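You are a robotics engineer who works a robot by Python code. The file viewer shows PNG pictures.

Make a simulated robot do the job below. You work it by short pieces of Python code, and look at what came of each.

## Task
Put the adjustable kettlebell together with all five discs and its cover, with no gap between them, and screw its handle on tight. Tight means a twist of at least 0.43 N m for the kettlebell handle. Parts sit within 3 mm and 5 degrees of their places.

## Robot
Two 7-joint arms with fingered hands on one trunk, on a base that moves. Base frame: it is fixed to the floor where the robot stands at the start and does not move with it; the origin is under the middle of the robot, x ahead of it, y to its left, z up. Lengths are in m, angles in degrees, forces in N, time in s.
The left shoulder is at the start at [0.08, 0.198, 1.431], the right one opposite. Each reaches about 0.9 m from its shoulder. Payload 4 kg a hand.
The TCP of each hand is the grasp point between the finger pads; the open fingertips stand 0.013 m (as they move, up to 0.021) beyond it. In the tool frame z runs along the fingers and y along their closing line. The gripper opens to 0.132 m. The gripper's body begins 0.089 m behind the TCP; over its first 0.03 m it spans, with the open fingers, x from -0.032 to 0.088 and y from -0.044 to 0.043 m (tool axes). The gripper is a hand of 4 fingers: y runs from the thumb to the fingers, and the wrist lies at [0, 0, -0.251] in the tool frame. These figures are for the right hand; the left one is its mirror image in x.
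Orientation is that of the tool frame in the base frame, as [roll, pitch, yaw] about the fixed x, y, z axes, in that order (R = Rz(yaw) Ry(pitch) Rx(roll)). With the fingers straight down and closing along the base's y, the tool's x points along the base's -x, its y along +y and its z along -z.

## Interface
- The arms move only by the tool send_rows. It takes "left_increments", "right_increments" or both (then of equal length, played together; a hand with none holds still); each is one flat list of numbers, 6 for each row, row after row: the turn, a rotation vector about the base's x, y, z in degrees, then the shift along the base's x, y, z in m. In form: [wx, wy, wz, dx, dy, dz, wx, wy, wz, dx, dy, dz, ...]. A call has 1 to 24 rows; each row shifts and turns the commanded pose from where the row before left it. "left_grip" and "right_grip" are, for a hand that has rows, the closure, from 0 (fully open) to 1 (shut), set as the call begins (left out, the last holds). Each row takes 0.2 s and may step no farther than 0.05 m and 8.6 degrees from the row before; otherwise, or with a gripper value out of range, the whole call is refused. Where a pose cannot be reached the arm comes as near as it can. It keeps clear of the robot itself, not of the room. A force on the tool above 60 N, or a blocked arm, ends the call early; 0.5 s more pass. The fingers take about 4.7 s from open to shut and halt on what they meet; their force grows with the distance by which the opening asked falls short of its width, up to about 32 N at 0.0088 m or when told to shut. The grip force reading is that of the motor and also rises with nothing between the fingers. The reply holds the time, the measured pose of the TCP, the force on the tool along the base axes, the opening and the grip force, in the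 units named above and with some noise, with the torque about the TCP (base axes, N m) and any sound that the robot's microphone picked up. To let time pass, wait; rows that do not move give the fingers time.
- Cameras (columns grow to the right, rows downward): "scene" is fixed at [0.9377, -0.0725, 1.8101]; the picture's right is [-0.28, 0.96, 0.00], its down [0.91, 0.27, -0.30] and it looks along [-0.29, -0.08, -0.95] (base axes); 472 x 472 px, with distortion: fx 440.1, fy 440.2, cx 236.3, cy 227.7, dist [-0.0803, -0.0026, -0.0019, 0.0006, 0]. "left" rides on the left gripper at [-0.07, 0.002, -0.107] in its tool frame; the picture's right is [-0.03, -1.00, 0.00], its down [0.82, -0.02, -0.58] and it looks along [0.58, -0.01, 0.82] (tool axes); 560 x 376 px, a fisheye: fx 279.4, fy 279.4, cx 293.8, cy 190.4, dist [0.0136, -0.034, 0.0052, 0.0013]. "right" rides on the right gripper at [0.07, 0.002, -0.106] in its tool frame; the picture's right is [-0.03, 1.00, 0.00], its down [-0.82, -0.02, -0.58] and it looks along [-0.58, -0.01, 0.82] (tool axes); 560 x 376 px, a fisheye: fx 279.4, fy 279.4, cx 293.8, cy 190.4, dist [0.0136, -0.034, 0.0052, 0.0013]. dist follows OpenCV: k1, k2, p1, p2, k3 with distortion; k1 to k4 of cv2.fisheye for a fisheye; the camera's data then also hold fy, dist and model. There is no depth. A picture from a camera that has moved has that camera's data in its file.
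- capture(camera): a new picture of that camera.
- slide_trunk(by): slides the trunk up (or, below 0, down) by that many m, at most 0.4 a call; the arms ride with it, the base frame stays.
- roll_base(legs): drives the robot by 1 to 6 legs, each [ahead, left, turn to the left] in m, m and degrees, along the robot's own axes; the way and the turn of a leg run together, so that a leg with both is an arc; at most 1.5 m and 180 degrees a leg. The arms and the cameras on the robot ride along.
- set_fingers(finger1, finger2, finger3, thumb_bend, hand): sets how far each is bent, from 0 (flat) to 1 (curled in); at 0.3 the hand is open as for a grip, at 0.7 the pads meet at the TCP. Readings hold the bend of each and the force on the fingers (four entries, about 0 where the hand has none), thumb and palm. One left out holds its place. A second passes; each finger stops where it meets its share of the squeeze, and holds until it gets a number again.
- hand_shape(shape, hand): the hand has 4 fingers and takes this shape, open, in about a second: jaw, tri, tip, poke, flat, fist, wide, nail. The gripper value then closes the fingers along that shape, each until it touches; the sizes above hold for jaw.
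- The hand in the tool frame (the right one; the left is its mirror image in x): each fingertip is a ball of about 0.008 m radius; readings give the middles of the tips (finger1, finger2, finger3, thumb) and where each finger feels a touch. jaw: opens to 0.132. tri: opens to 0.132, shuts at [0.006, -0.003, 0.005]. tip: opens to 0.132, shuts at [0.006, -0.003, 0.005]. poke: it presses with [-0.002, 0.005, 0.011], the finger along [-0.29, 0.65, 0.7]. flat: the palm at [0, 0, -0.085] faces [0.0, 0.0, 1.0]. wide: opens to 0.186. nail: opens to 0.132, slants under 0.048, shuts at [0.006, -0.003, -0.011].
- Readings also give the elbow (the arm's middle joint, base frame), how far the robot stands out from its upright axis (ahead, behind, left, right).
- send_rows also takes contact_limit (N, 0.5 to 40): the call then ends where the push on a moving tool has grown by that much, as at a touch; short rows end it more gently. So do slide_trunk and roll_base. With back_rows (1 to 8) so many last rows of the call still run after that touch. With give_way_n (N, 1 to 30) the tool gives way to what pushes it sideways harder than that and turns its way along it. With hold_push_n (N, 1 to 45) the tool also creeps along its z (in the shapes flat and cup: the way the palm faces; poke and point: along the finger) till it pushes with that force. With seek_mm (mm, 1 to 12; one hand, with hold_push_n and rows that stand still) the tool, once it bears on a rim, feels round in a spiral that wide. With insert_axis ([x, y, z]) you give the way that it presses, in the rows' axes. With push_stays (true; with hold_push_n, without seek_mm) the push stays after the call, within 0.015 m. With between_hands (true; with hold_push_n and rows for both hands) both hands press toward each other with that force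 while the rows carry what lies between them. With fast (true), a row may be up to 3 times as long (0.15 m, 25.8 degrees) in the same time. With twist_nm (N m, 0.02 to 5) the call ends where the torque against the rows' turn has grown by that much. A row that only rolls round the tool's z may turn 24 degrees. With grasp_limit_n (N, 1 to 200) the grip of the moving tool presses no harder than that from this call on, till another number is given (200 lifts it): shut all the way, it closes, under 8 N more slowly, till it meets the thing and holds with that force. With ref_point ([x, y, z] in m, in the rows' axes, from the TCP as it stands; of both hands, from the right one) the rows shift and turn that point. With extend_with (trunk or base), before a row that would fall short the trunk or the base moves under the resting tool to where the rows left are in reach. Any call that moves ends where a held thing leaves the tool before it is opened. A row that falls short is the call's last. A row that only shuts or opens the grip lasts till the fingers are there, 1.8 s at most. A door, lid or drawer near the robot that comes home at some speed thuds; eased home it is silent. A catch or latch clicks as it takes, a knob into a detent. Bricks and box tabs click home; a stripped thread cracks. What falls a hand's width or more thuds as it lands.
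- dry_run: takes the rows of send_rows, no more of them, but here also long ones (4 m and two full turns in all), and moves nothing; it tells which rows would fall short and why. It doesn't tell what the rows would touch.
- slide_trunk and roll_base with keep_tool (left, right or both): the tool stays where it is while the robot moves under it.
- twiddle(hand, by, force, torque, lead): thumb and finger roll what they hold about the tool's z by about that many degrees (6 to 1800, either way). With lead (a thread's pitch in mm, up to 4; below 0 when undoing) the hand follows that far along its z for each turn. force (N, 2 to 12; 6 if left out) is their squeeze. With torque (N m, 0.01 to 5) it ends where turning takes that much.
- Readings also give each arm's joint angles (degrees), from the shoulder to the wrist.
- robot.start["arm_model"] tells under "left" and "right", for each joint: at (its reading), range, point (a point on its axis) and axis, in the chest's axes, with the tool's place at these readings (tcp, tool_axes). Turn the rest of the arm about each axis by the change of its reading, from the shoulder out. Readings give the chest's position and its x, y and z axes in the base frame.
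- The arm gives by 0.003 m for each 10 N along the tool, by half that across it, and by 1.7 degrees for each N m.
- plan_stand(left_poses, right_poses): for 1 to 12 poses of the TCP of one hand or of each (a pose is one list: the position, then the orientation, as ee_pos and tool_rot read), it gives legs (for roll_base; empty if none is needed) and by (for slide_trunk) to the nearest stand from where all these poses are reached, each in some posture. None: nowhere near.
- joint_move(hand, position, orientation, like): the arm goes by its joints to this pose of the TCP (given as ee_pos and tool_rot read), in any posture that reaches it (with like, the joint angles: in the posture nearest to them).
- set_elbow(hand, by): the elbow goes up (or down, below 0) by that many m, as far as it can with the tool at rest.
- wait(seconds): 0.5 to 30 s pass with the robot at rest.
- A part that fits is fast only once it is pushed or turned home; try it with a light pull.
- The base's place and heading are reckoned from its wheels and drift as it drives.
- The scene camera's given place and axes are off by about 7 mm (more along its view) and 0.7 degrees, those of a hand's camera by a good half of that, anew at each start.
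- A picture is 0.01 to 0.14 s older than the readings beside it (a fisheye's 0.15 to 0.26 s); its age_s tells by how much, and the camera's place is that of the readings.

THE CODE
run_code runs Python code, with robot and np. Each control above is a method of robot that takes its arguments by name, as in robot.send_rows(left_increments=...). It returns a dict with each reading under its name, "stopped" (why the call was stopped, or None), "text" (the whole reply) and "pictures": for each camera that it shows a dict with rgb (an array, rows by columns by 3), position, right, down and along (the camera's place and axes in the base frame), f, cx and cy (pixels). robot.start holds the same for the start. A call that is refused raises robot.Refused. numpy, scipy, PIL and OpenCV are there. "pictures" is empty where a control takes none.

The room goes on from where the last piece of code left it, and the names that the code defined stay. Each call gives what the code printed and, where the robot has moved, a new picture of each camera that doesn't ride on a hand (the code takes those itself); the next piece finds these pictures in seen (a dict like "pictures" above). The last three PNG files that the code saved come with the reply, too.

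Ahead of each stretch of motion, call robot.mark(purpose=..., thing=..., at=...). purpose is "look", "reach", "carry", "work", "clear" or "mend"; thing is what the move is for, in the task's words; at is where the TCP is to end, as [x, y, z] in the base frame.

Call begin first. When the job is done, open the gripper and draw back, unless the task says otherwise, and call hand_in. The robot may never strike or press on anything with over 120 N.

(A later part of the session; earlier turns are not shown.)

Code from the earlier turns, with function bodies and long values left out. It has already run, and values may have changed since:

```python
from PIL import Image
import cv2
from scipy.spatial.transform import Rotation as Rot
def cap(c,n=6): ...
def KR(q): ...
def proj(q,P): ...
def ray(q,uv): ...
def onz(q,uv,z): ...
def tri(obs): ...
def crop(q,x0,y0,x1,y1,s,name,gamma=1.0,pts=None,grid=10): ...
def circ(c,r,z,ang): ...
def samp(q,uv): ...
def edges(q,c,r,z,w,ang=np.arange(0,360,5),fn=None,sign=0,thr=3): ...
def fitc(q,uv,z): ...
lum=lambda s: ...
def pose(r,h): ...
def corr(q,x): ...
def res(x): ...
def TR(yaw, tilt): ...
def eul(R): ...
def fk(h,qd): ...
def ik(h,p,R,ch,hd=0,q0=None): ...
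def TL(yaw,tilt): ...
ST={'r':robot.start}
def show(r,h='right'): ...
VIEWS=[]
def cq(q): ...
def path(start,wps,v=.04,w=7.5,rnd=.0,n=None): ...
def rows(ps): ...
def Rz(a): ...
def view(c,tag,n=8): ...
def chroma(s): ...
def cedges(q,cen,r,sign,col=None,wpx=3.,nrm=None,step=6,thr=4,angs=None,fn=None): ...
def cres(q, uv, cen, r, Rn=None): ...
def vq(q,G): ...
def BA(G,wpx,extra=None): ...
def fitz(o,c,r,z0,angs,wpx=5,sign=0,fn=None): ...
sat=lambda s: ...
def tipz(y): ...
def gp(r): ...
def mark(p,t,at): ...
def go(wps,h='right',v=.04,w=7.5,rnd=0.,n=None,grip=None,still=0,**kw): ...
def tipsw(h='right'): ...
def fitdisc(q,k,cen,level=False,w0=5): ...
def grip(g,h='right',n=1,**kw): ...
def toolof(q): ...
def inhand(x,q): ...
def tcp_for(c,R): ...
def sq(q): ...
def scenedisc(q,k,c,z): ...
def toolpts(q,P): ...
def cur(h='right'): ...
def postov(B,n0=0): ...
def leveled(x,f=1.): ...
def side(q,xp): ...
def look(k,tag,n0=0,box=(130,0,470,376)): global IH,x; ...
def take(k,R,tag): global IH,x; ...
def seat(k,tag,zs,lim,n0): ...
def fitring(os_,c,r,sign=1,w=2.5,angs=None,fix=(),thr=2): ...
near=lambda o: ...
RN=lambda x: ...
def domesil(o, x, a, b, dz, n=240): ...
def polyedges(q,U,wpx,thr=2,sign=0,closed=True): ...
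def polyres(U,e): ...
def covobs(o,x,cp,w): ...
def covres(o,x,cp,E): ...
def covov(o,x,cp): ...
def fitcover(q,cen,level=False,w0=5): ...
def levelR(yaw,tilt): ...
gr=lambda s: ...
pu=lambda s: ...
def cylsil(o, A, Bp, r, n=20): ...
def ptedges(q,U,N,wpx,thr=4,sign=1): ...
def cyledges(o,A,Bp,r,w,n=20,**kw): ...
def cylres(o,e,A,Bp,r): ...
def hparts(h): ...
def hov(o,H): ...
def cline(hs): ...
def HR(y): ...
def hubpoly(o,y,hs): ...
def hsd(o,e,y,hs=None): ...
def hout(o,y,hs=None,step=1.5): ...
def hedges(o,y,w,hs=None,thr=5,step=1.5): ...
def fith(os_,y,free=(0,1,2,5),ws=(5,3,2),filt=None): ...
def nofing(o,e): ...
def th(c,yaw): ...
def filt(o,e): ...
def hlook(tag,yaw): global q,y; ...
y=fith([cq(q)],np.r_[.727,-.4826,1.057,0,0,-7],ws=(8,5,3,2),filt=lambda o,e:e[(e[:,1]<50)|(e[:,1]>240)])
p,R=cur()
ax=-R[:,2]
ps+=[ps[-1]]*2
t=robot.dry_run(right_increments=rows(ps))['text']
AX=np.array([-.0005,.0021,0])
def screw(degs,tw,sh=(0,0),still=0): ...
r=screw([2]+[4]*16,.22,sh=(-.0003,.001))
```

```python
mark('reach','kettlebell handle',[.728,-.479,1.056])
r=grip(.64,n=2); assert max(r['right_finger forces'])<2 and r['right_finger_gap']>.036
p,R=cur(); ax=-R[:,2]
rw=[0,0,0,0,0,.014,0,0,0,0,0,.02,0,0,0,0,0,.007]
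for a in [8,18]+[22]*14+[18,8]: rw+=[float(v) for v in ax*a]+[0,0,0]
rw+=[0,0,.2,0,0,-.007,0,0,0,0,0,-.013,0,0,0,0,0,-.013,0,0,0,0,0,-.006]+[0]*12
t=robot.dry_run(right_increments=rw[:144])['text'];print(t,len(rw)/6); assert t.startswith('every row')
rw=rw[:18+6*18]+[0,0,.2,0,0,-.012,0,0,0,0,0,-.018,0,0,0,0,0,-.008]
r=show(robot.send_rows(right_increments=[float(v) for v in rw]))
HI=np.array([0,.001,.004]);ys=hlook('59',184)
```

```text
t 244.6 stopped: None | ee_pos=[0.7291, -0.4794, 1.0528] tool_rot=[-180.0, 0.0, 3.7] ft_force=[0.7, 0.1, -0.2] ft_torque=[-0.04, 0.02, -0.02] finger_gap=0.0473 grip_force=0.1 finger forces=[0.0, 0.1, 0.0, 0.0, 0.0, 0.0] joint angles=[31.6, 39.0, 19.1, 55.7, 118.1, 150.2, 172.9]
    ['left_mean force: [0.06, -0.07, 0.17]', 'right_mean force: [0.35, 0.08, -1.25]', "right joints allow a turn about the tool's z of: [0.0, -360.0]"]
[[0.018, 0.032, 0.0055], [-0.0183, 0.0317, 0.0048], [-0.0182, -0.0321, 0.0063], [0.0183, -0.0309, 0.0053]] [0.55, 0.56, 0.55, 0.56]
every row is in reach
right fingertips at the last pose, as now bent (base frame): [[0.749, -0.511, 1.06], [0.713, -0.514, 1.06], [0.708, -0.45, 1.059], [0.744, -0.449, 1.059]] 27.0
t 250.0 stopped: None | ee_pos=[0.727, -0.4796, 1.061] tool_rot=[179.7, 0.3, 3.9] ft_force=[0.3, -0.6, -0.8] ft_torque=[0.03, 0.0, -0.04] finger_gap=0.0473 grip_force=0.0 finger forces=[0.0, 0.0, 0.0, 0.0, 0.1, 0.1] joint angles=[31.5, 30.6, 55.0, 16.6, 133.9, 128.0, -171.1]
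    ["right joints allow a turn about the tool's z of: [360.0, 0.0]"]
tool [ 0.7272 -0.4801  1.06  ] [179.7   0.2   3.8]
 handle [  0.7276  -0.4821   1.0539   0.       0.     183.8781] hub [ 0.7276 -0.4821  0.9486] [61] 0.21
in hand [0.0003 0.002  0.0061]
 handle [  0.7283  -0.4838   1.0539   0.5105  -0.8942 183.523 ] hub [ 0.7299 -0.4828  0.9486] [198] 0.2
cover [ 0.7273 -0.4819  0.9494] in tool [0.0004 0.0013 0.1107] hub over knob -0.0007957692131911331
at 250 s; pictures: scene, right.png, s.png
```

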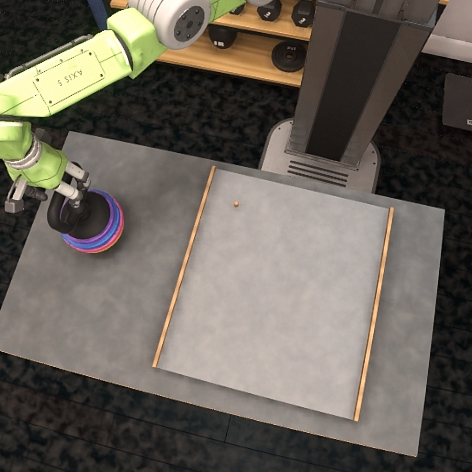

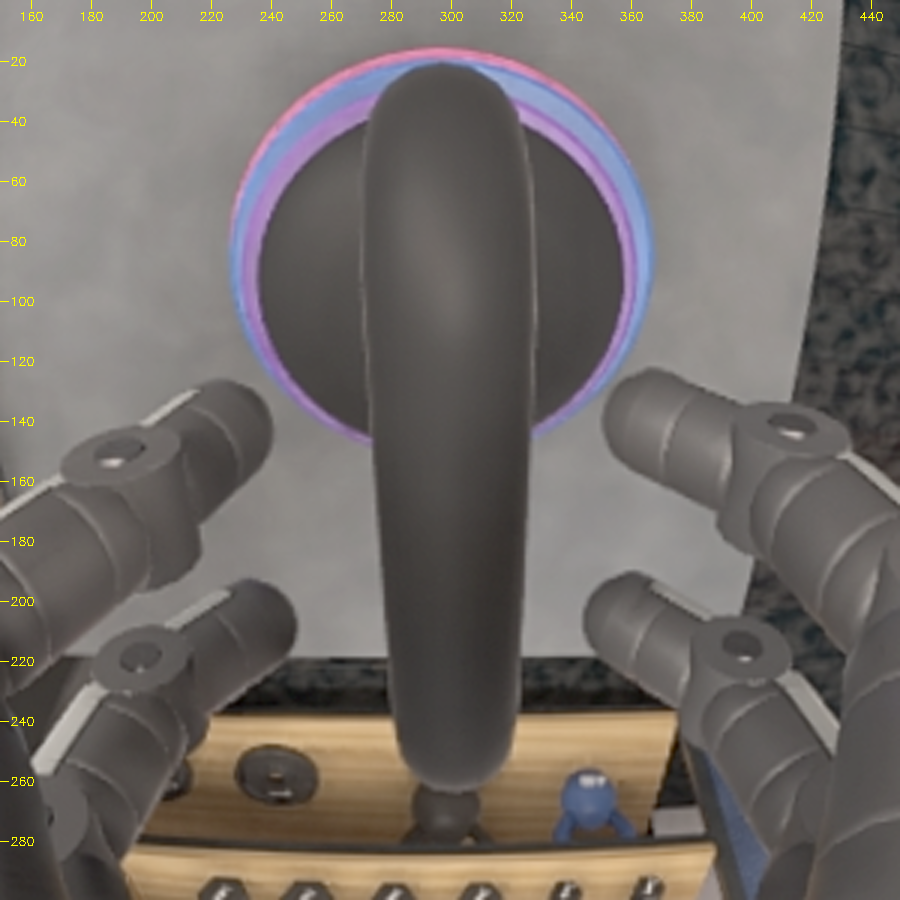

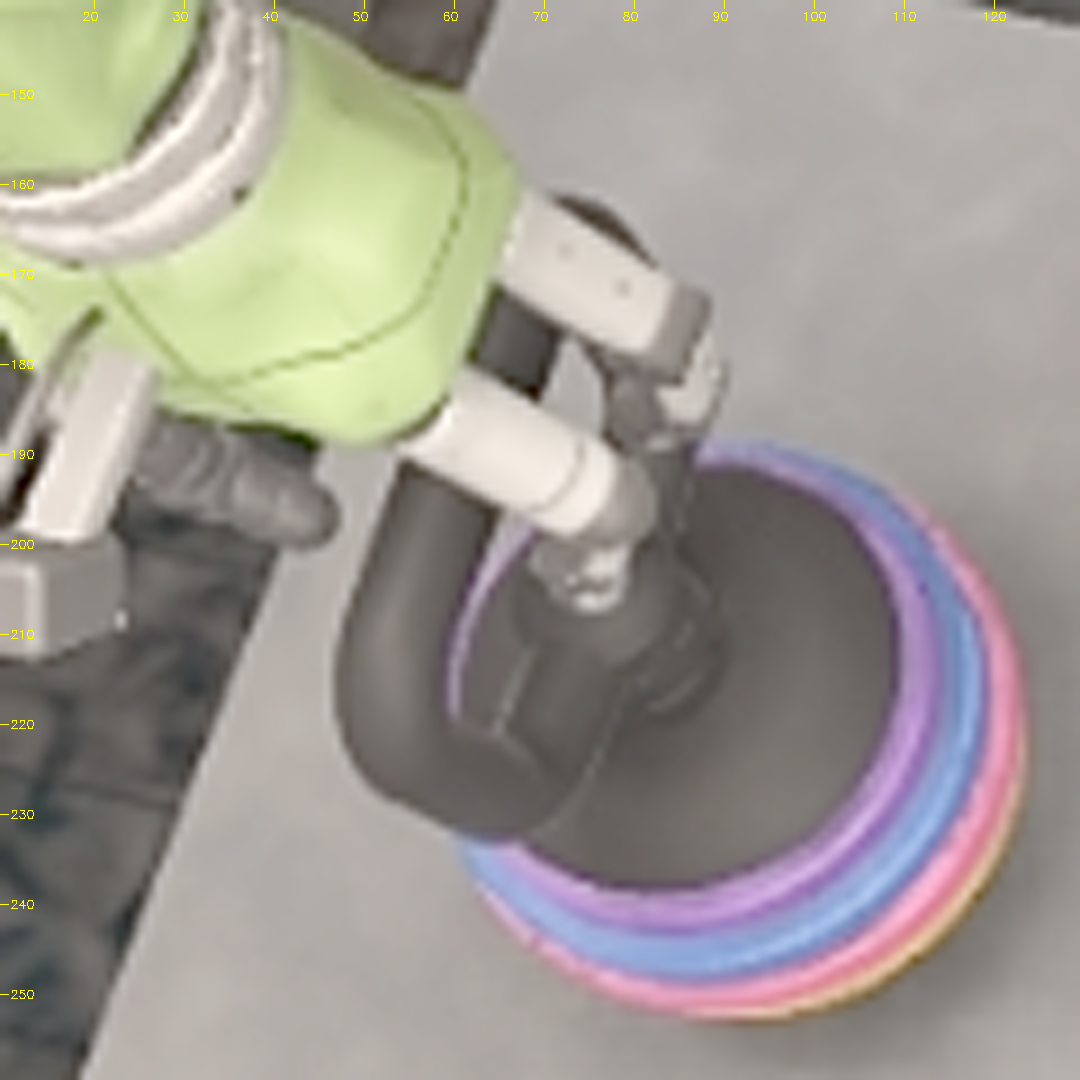

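```python
r=show(robot.send_rows(right_increments=[0,0,0,.0003,-.0004,-.001]+[0.]*6*8,right_grip=1.0)); print(r['right_fingertips'])
HI=np.array([.0004,.0013,.0018]);ys=hlook('60',184)
assert min(np.array(r['right_finger forces'])[[0,1,2,4]])>20 and r['right_finger_gap']>.0148
p,R=cur(); HI=R.T@(y[:3]-p); AX=np.r_[HI[:2],0]
mark('work','kettlebell handle',cur()[0]-[0,0,.001])
r=screw([3]+[5]*23,.22)
ys=hlook('61',r['right_tool_rot'][2]+180)
```

```text
t 252.1 stopped: None | ee_pos=[0.7279, -0.4798, 1.0591] tool_rot=[179.7, 0.3, 3.9] ft_force=[-0.6, 1.9, 0.5] ft_torque=[-0.03, 0.03, -0.02] finger_gap=0.018 grip_force=32.0 finger forces=[29.1, 28.9, 29.8, 0.0, 30.2, 0.0] joint angles=[31.5, 30.7, 54.8, 16.7, 134.0, 127.9, -171.0]
    ['left_mean force: [-0.01, -0.13, -0.28]', 'right_mean force: [-0.24, 0.35, 0.28]', 'right_touch: [[0.0177, 0.0131, 0.0044], [-0.0179, 0.0134, 0.0037], [-0.0177, -0.0083, 0.004], [0.0192, -0.0092, 0.004]]', "right joints allow a turn about the tool's z of: [360.0, 0.0]"]
[[0.0187, 0.0179, 0.005], [-0.0179, 0.0183, 0.0043], [-0.0177, -0.0144, 0.0051], [0.0186, -0.0142, 0.0044]]
tool [ 0.7276 -0.4796  1.0597] [179.8   0.4   3.8]
 handle [  0.7278  -0.4813   1.0555   0.       0.     183.7942] hub [ 0.7278 -0.4813  0.9502] [62] 0.21
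in hand [0.0001 0.0017 0.0042]
 handle [  0.7291  -0.4832   1.0555   0.2627   0.0167 183.7536] hub [ 0.7291 -0.4827  0.9502] [178] 0.15
cover [ 0.727  -0.481   0.9508] in tool [-0.      0.0009  0.1089] hub over knob -0.00063434186830158
t 257.2 stopped: None | ee_pos=[0.7294, -0.483, 1.0575] tool_rot=[179.4, 0.3, -114.1] ft_force=[-1.9, 3.7, 0.6] ft_torque=[0.05, 0.04, 0.07] finger_gap=0.0187 grip_force=32.2 finger forces=[30.5, 31.2, 29.3, 0.0, 29.7, 0.0] joint angles=[32.0, 35.2, 36.2, 37.1, 126.2, 140.2, -61.8]
    ['right_touch: [[0.0176, 0.013, 0.0046], [-0.0184, 0.0139, 0.0037], [-0.018, -0.009, 0.0043], [0.018, -0.0087, 0.0025]]', "right joints allow a turn about the tool's z of: [240.0, -120.0]"]
tool [ 0.73   -0.4834  1.0592] [ 179.4    0.2 -114.1]
 handle [ 0.7284 -0.4824  1.0562  0.      0.     66.4004] hub [ 0.7284 -0.4824  0.9509] [63] 0.17
in hand [-0.0002  0.0018  0.003 ]
 handle [ 0.7299 -0.4819  1.0562 -5.6759  2.2627 65.6561] hub [ 0.7258 -0.4923  0.9515] [108] 0.29
cover [ 0.7276 -0.482   0.9512] in tool [0.0002 0.0016 0.1079] hub over knob -0.0003808398503182264
at 257 s; pictures: scene, right.png, s.png
```

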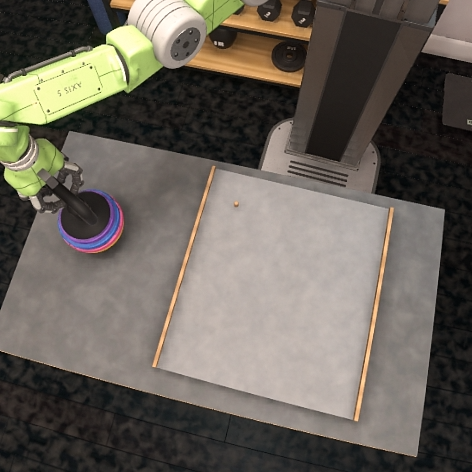

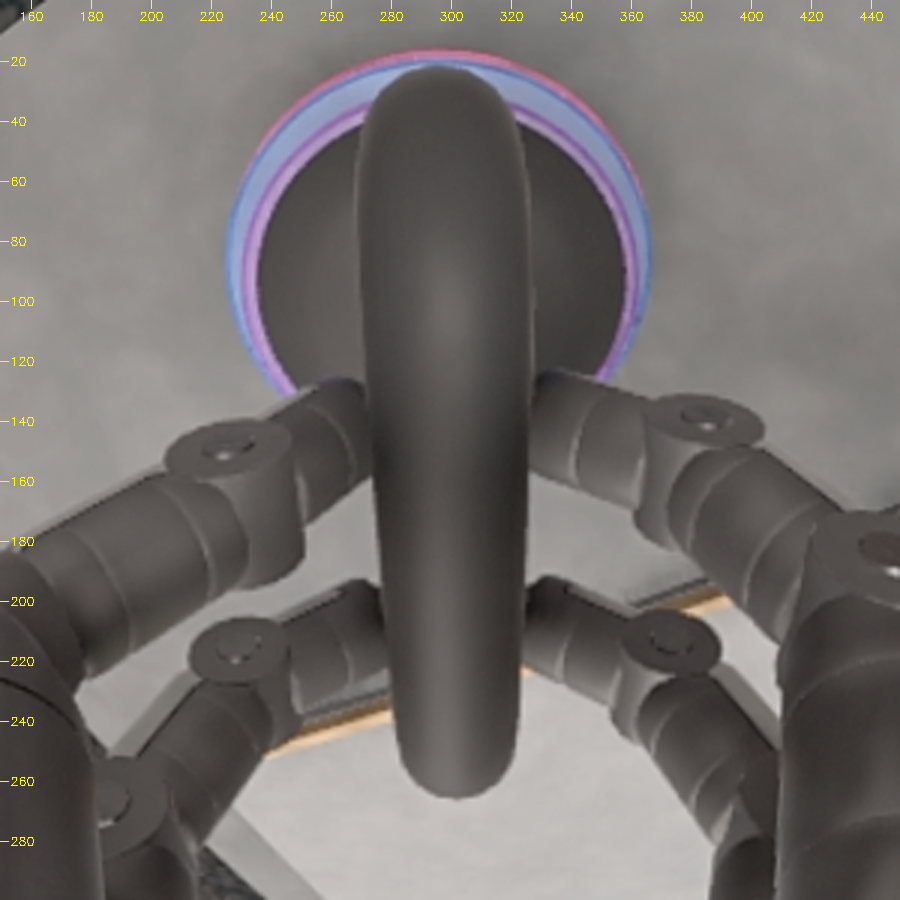

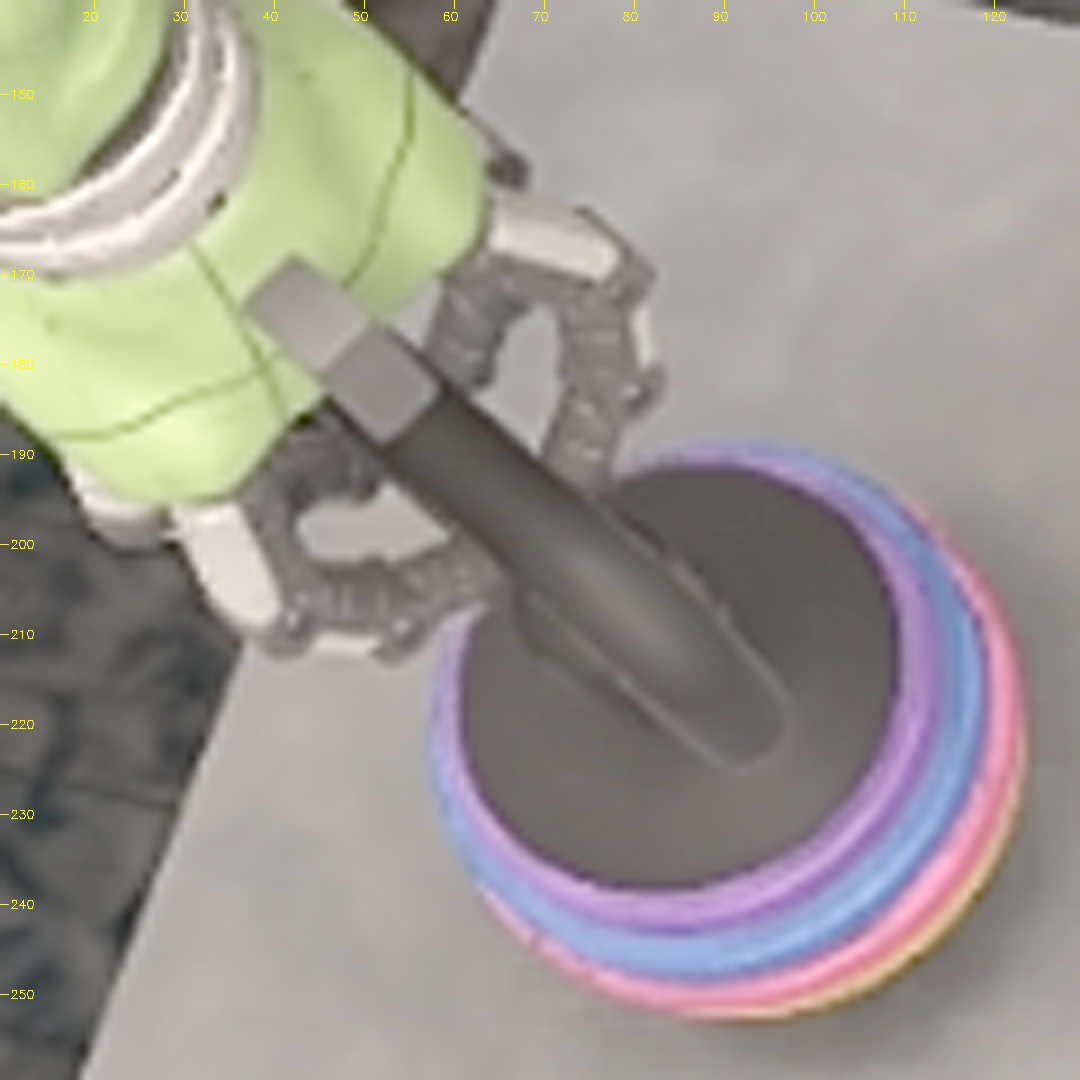

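```python
r=screw([3]+[5]*23,.22,sh=(-.0003,.0006))
ys=hlook('62',r['right_tool_rot'][2]+180)
```

```text
t 262.6 stopped: stopped in row 24 (right hand): the torque grew by the amount asked; the commanded pose is now the measured one | ee_pos=[0.7264, -0.4826, 1.0564] tool_rot=[179.7, -0.1, 129.1] ft_force=[-2.7, 1.7, -0.3] ft_torque=[-0.03, -0.01, -0.02] finger_gap=0.0182 grip_force=31.9 finger forces=[30.5, 29.3, 31.5, 0.1, 28.8, 0.0] joint angles=[32.2, 39.9, 18.0, 56.4, 117.4, 151.4, 45.9]
    ['right_touch: [[0.0173, 0.0131, 0.004], [-0.0185, 0.0127, 0.0034], [-0.0177, -0.0088, 0.0041], [0.019, -0.0104, 0.0039]]', "right joints allow a turn about the tool's z of: [130.0, -240.0]", 'stopped in row 24 (right hand): the torque grew by the amount asked; the commanded pose is now the measured one']
tool [ 0.7256 -0.4839  1.0587] [179.7  -0.1 129.2]
 handle [  0.7267  -0.4828   1.0555   0.       0.     309.6741] hub [ 0.7267 -0.4828  0.9502] [58] 0.11
in hand [0.0002 0.0015 0.0032]
 handle [  0.7263  -0.482    1.0555  -1.5886  -4.5064 308.2571] hub [ 0.7346 -0.4849  0.9505] [191] 0.26
cover [ 0.7258 -0.4826  0.9511] in tool [0.0007 0.0003 0.1076] hub over knob -0.0009596850278916769
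at 263 s; pictures: scene, right.png, s.png
```

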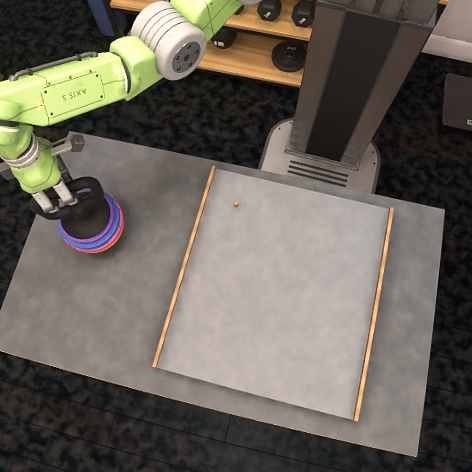

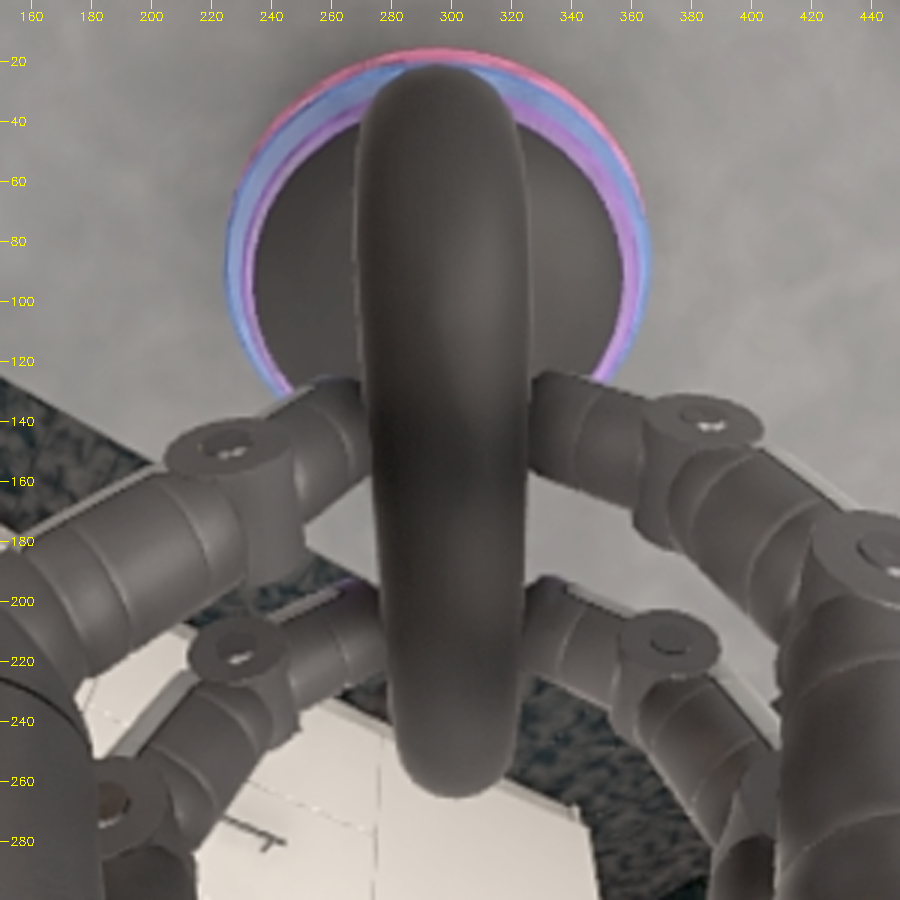

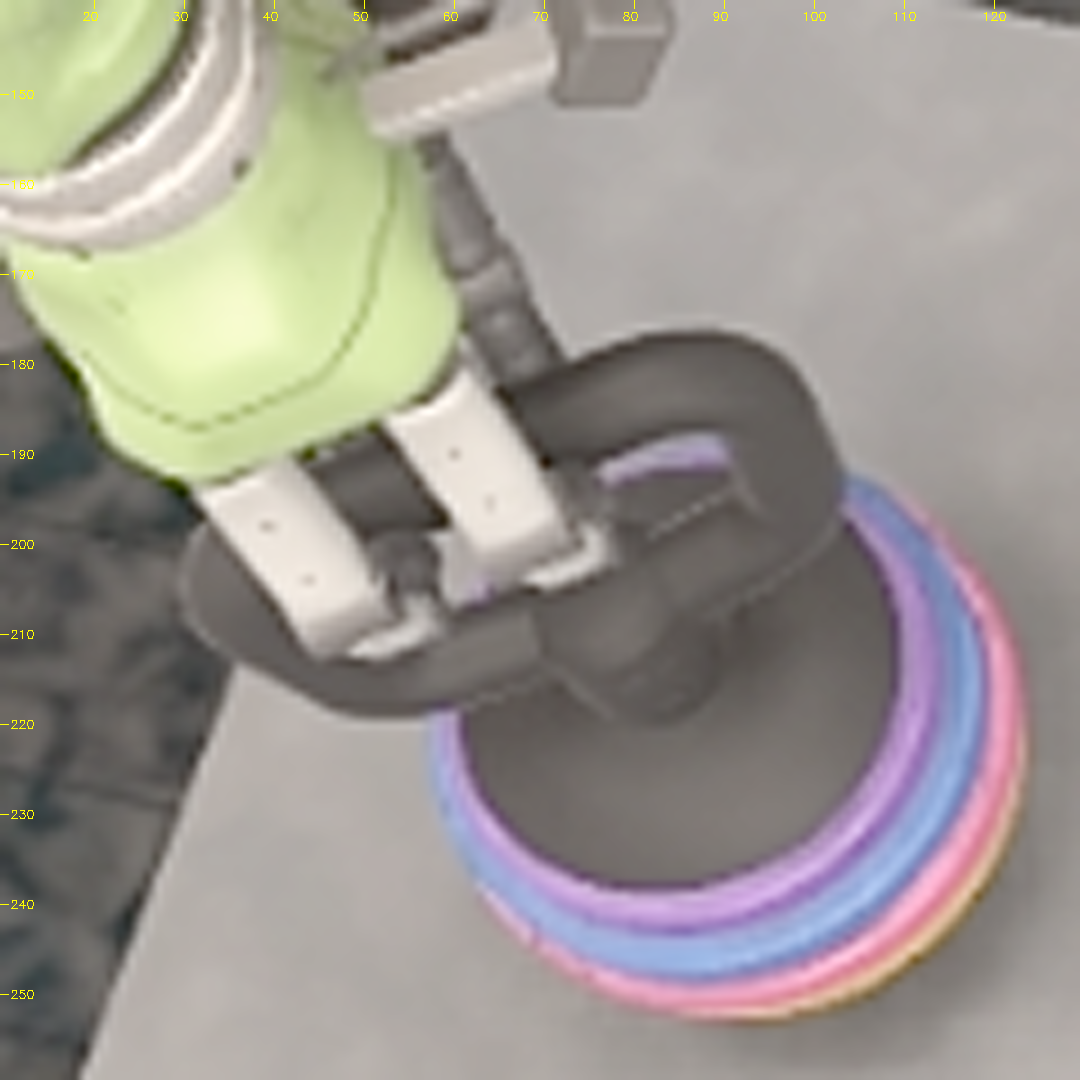

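```python
r=screw([1]+[1.5]*23,.58)
print(r['text'])
ys=hlook('63',r['right_tool_rot'][2]+180)
```

```text
t 268.8 stopped: None | ee_pos=[0.7257, -0.4822, 1.0576] tool_rot=[179.8, 0.2, 94.4] ft_force=[-0.8, 1.8, 0.7] ft_torque=[-0.03, -0.02, 0.27] finger_gap=0.0186 grip_force=32.1 finger forces=[29.0, 31.5, 29.4, 0.0, 32.2, 0.1] joint angles=[32.0, 41.8, 12.6, 61.0, 114.8, 154.1, 78.4]
    ['right_touch: [[0.0175, 0.0134, 0.0043], [-0.0199, 0.0144, 0.0036], [-0.0184, -0.0087, 0.0027], [0.0192, -0.0101, 0.0038]]', "right joints allow a turn about the tool's z of: [90.0, -270.0]"]
time: 268.8
left_ee_pos: [0.6357, 0.5043, 0.9667]
left_tool_rot: [179.7, 0.0, -132.0]
left_ft_force: [-0.4, 0.5, 0.3]
left_ft_torque: [-0.02, 0.0, -0.01]
left_finger_gap: 0.1319
left_grip_force: 0.1
left_shape: jaw
left_bend: [0.3, 0.3, 0.3, 0.3]
left_finger forces: [0.0, 0.0, 0.1, 0.1, 0.1, 0.1]
left_fingertips: [[-0.0181, 0.0737, 0.005], [0.0185, 0.0736, 0.0053], [0.0183, -0.0737, 0.0051], [-0.0173, -0.0742, 0.0047]]
left_joint angles: [37.0, 30.6, -3.3, 86.9, 116.6, 151.7, -142.4]
left_elbow: [0.4013, 0.3291, 1.129]
right_ee_pos: [0.7257, -0.4822, 1.0576]
right_tool_rot: [179.8, 0.2, 94.4]
right_ft_force: [-0.8, 1.8, 0.7]
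right_ft_torque: [-0.03, -0.02, 0.27]
right_finger_gap: 0.0186
right_grip_force: 32.1
right_shape: jaw
right_bend: [0.65, 0.64, 0.67, 0.65]
right_finger forces: [29.0, 31.5, 29.4, 0.0, 32.2, 0.1]
right_fingertips: [[0.0179, 0.0171, 0.0039], [-0.0179, 0.0183, 0.0043], [-0.0185, -0.0129, 0.0043], [0.0182, -0.0137, 0.0034]]
right_touch: [[0.0175, 0.0134, 0.0043], [-0.0199, 0.0144, 0.0036], [-0.0184, -0.0087, 0.0027], [0.0192, -0.0101, 0.0038]]
right_joint angles: [32.0, 41.8, 12.6, 61.0, 114.8, 154.1, 78.4]
right_elbow: [0.477, -0.3293, 1.2111]
right joints allow a turn about the tool's z of: [90.0, -270.0]
trunk travel left (down, up): [-0.814, 0.026]
robot x, y, heading: [0.1657, 0.0117, -0.0]
stands out: [0.62, 0.275, 0.57, 0.543]
chest position: [0.1692, 0.0122, 1.4044]
chest axes: [[1.0, 0.0022, -0.0026], [-0.0022, 1.0, -0.0004], [0.0026, 0.0004, 1.0]]
tool [ 0.7261 -0.4833  1.0563] [179.7   0.2  94.5]
 handle [  0.7277  -0.4831   1.0535   0.       0.     276.0872] hub [ 0.7277 -0.4831  0.9481] [59] 0.1
in hand [0.     0.0016 0.0029]
 handle [  0.728   -0.474    1.0535  -9.1337   1.6896 278.6404] hub [ 0.7249 -0.4908  0.9495] [107] 0.26
cover [ 0.7272 -0.4832  0.9489] in tool [0.0004 0.0005 0.1075] hub over knob -0.0007373055666042294
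at 269 s; pictures: scene, right.png, s.png
```

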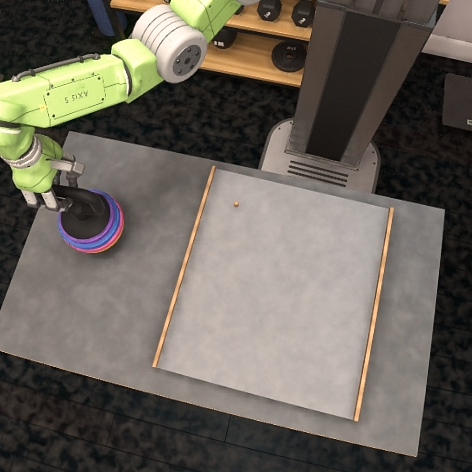

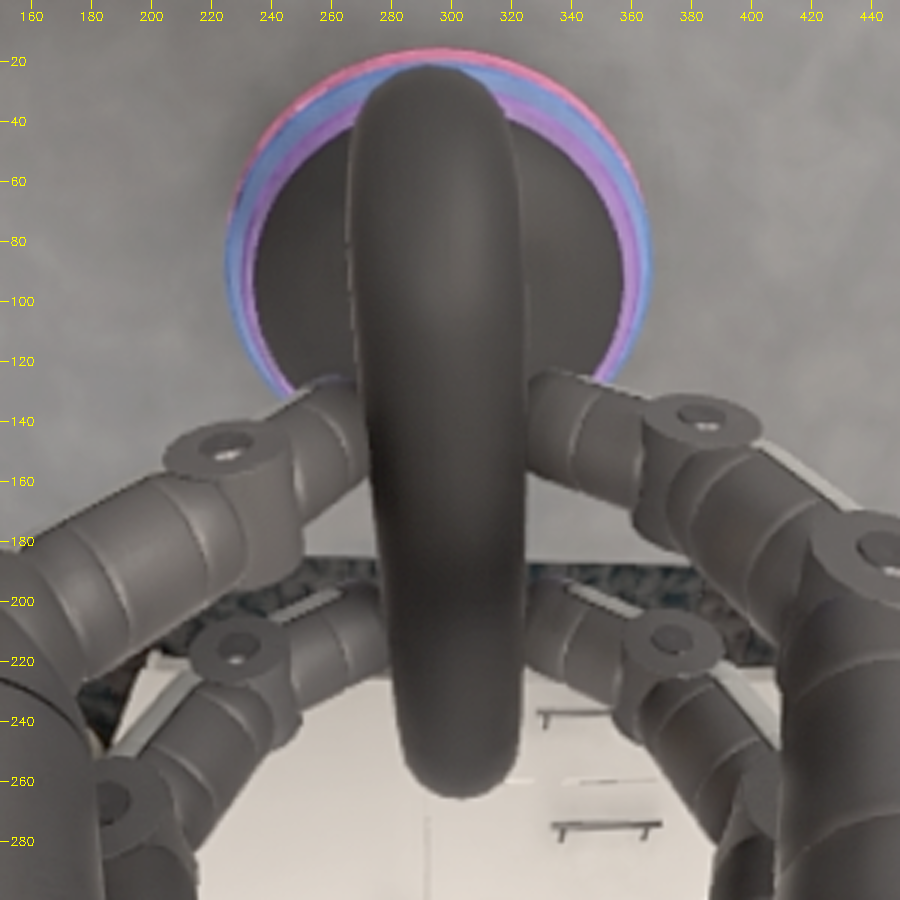

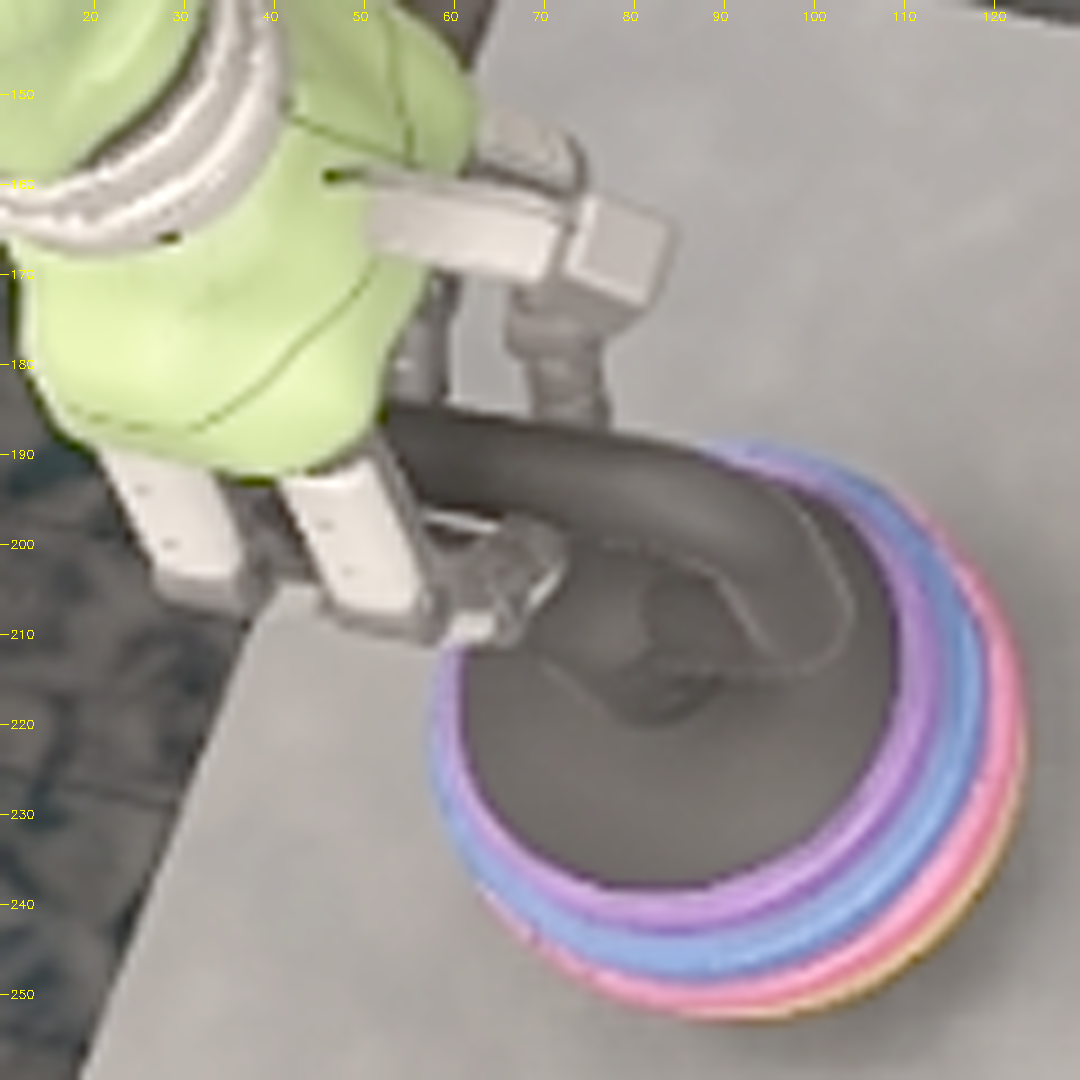

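```python
print([ (v['tag'],v['st'].get('time'),v['st'].get('right_tool_rot')) for v in VIEWS[-14:]])
S=view('scene','S64',n=16); q=view('right','R64',n=16)
r=ST['r']; print(r['text'][:1500])
Ss=[v for v in VIEWS if v['cam']=='scene'][-5:]
ims=[]
for v in Ss:
    im=v['f32'][150:260,15:125]/255
    im=(np.clip(im,0,1)**.5*255).astype(np.uint8)
    im=cv2.resize(im,None,fx=5,fy=5,interpolation=cv2.INTER_CUBIC).copy()
    cv2.putText(im,v['tag'],(5,20),0,.7,(255,255,0),2)
    ims.append(im)
ims.append(ims[-1]*0)
Image.fromarray(np.vstack([np.hstack(ims[:3]),np.hstack(ims[3:])])).save('cmp.png')
crop(q,0,0,560,376,2,'right.png',.6,grid=40)
crop(S,0,0,472,472,2,'s.png',.7,grid=40)
```

```text
[('R57', 238.9, [-180.0, -0.3, 69.7]), ('S57', 238.9, [-180.0, -0.3, 69.7]), ('R58', 242.6, [180.0, 0.0, 3.8]), ('S58', 242.6, [180.0, 0.0, 3.8]), ('R59', 250.0, [179.7, 0.3, 3.9]), ('S59', 250.0, [179.7, 0.3, 3.9]), ('R60', 252.1, [179.7, 0.3, 3.9]), ('S60', 252.1, [179.7, 0.3, 3.9]), ('R61', 257.2, [179.4, 0.3, -114.1]), ('S61', 257.2, [179.4, 0.3, -114.1]), ('R62', 262.6, [179.7, -0.1, 129.1]), ('S62', 262.6, [179.7, -0.1, 129.1]), ('R63', 268.8, [179.8, 0.2, 94.4]), ('S63', 268.8, [179.8, 0.2, 94.4])]
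time: 268.8
left_ee_pos: [0.6357, 0.5043, 0.9667]
left_tool_rot: [179.7, 0.0, -132.0]
left_ft_force: [-0.4, 0.5, 0.3]
left_ft_torque: [-0.02, 0.0, -0.01]
left_finger_gap: 0.1319
left_grip_force: 0.1
left_shape: jaw
left_bend: [0.3, 0.3, 0.3, 0.3]
left_finger forces: [0.0, 0.0, 0.1, 0.1, 0.1, 0.1]
left_fingertips: [[-0.0181, 0.0737, 0.005], [0.0185, 0.0736, 0.0053], [0.0183, -0.0737, 0.0051], [-0.0173, -0.0742, 0.0047]]
left_joint angles: [37.0, 30.6, -3.3, 86.9, 116.6, 151.7, -142.4]
left_elbow: [0.4013, 0.3291, 1.129]
right_ee_pos: [0.7257, -0.4822, 1.0576]
right_tool_rot: [179.8, 0.2, 94.4]
right_ft_force: [-0.8, 1.8, 0.7]
right_ft_torque: [-0.03, -0.02, 0.27]
right_finger_gap: 0.0186
right_grip_force: 32.1
right_shape: jaw
right_bend: [0.65, 0.64, 0.67, 0.65]
right_finger forces: [29.0, 31.5, 29.4, 0.0, 32.2, 0.1]
right_fingertips: [[0.0179, 0.0171, 0.0039], [-0.0179, 0.0183, 0.0043], [-0.0185, -0.0129, 0.0043], [0.0182, -0.0137, 0.0034]]
right_touch: [[0.0175, 0.0134, 0.0043], [-0.0199, 0.0144, 0.0036], [-0.0184, -0.0087, 0.0027], [0.0192, -0.0101, 0.0038]]
right_joint angles: [32.0, 41.8, 12.6, 61.0, 114.8, 154.1, 78.4]
right_elbow: [0.477, -0.3293, 1.2111]
right joints allow a turn about the tool's z of: [90.0, -270.0]
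trunk travel left (down, up): [-0.814, 0.026]
robot x, y, heading: [0.1657, 0.0117, -0.0]
stands out: [0.62, 0.275, 0.57, 0.543]
chest position: [0.1692, 0.0122, 1.4044]
chest axes: [[1.0, 0.0022, -0.0026], [-0.0022, 1.0, -0.0004], [0.0026, 0.0004, 1.0]]
at 269 s; pictures: cmp.png, right.png, s.png
```

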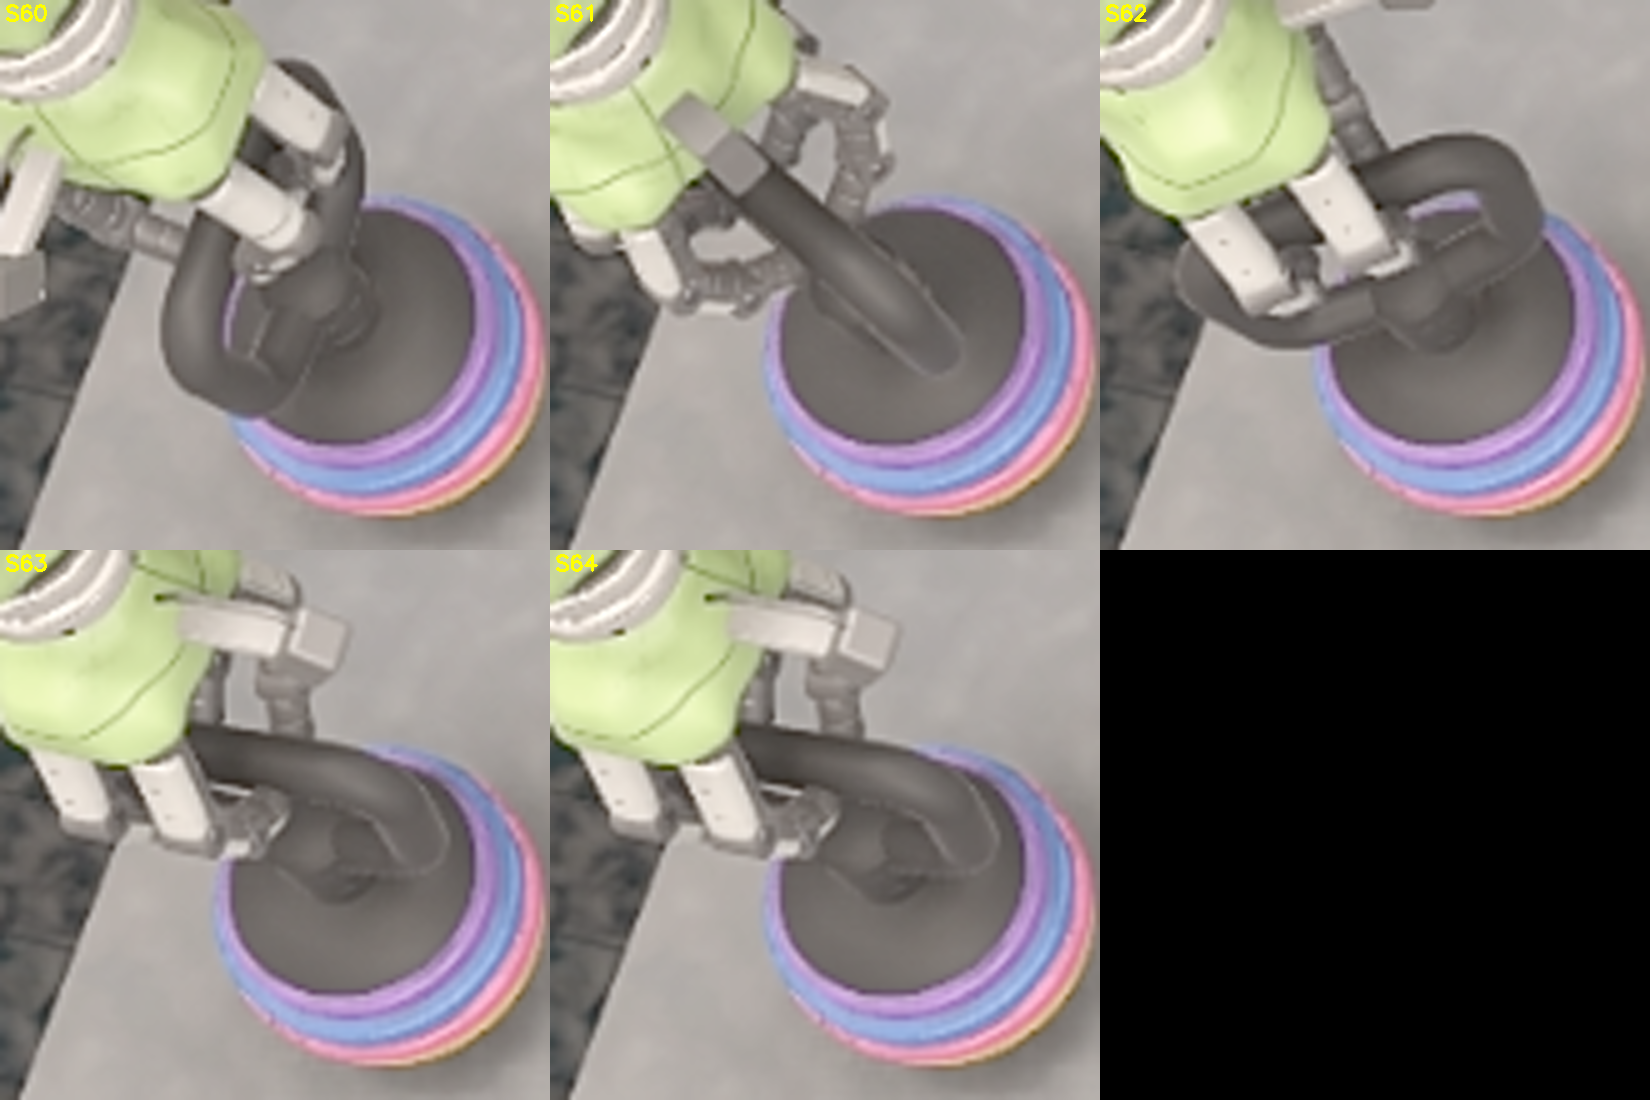

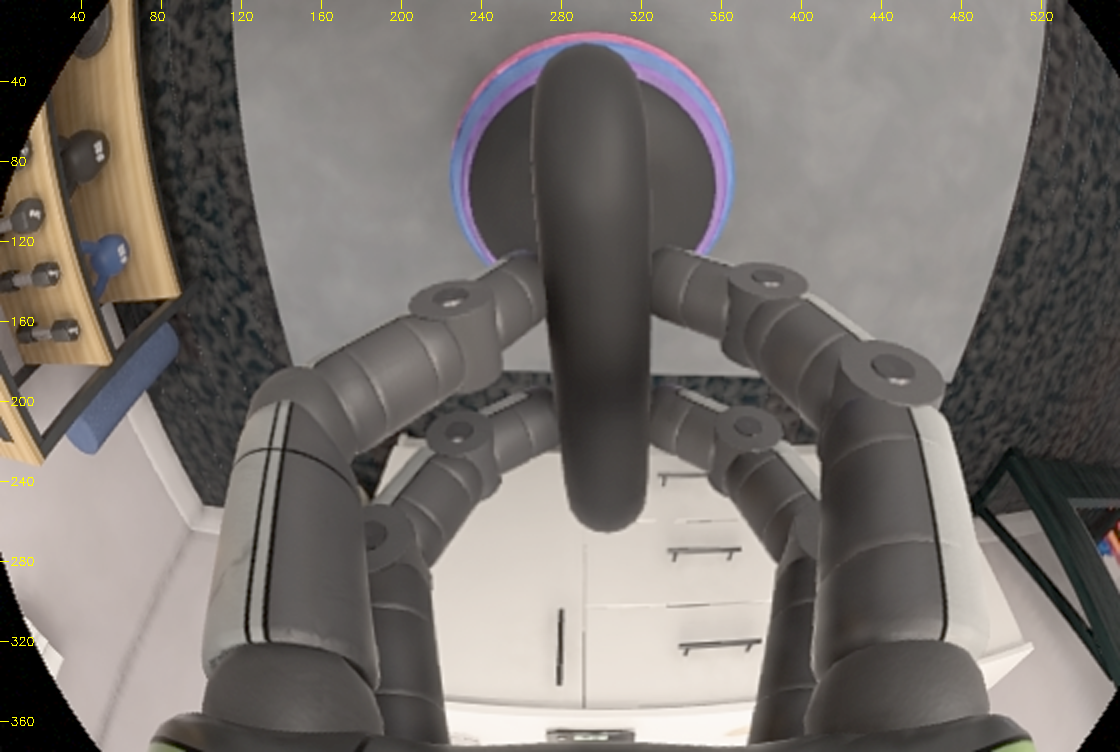

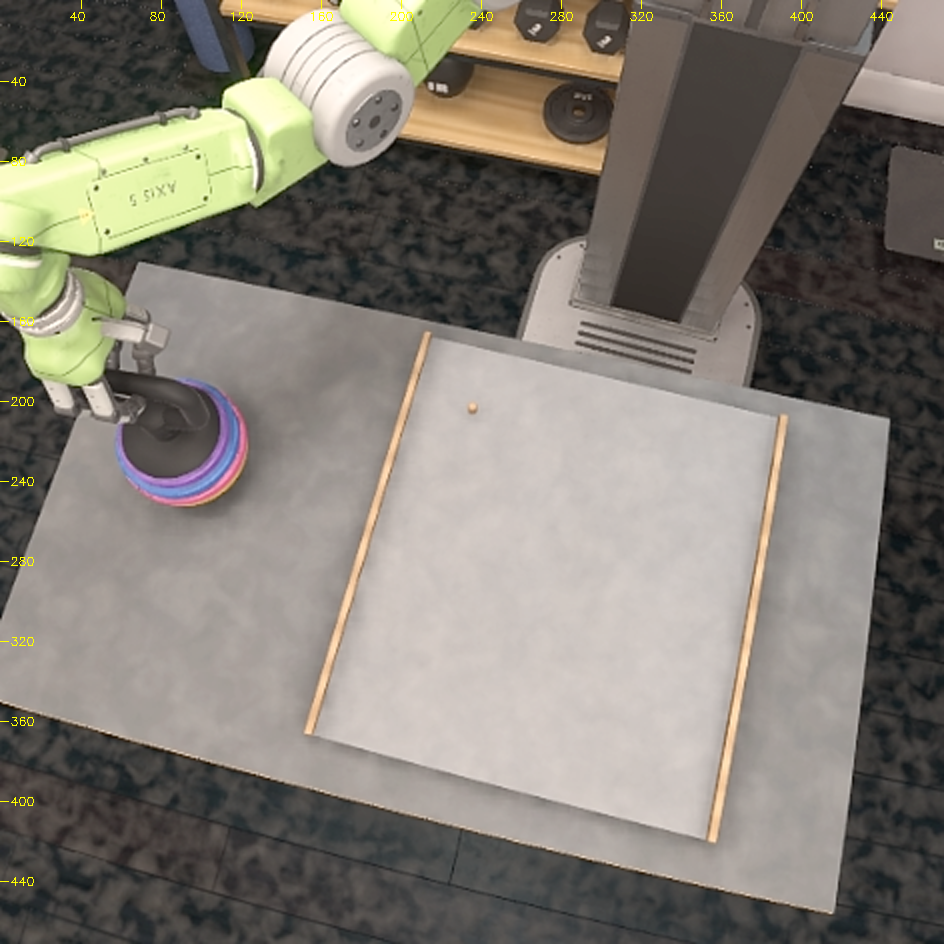

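```python
V={v['tag']:v for v in VIEWS}
ims=[]
for a,b in (('S61','S62'),('S62','S63'),('S63','S64')):
    d=V[b]['f32'][150:260,15:135]-V[a]['f32'][150:260,15:135]
    im=np.clip(128+d*6,0,255).astype(np.uint8)
    ims.append(cv2.resize(im,None,fx=5,fy=5,interpolation=cv2.INTER_NEAREST))
Image.fromarray(np.hstack(ims)).save('cmp.png')
for t in ('R60','R61','R62','R63','R64'):
    s=V[t]['st']; print(t,s['right_ee_pos'],s['right_tool_rot'],s['right_ft_force'],s['right_ft_torque'],s['right_finger forces'])
```

```text
R60 [0.7279, -0.4798, 1.0591] [179.7, 0.3, 3.9] [-0.6, 1.9, 0.5] [-0.03, 0.03, -0.02] [29.1, 28.9, 29.8, 0.0, 30.2, 0.0]
R61 [0.7294, -0.483, 1.0575] [179.4, 0.3, -114.1] [-1.9, 3.7, 0.6] [0.05, 0.04, 0.07] [30.5, 31.2, 29.3, 0.0, 29.7, 0.0]
R62 [0.7264, -0.4826, 1.0564] [179.7, -0.1, 129.1] [-2.7, 1.7, -0.3] [-0.03, -0.01, -0.02] [30.5, 29.3, 31.5, 0.1, 28.8, 0.0]
R63 [0.7257, -0.4822, 1.0576] [179.8, 0.2, 94.4] [-0.8, 1.8, 0.7] [-0.03, -0.02, 0.27] [29.0, 31.5, 29.4, 0.0, 32.2, 0.1]
R64 [0.7257, -0.4822, 1.0576] [179.8, 0.2, 94.4] [-0.8, 1.8, 0.7] [-0.03, -0.02, 0.27] [29.0, 31.5, 29.4, 0.0, 32.2, 0.1]
at 269 s; pictures: cmp.png
```

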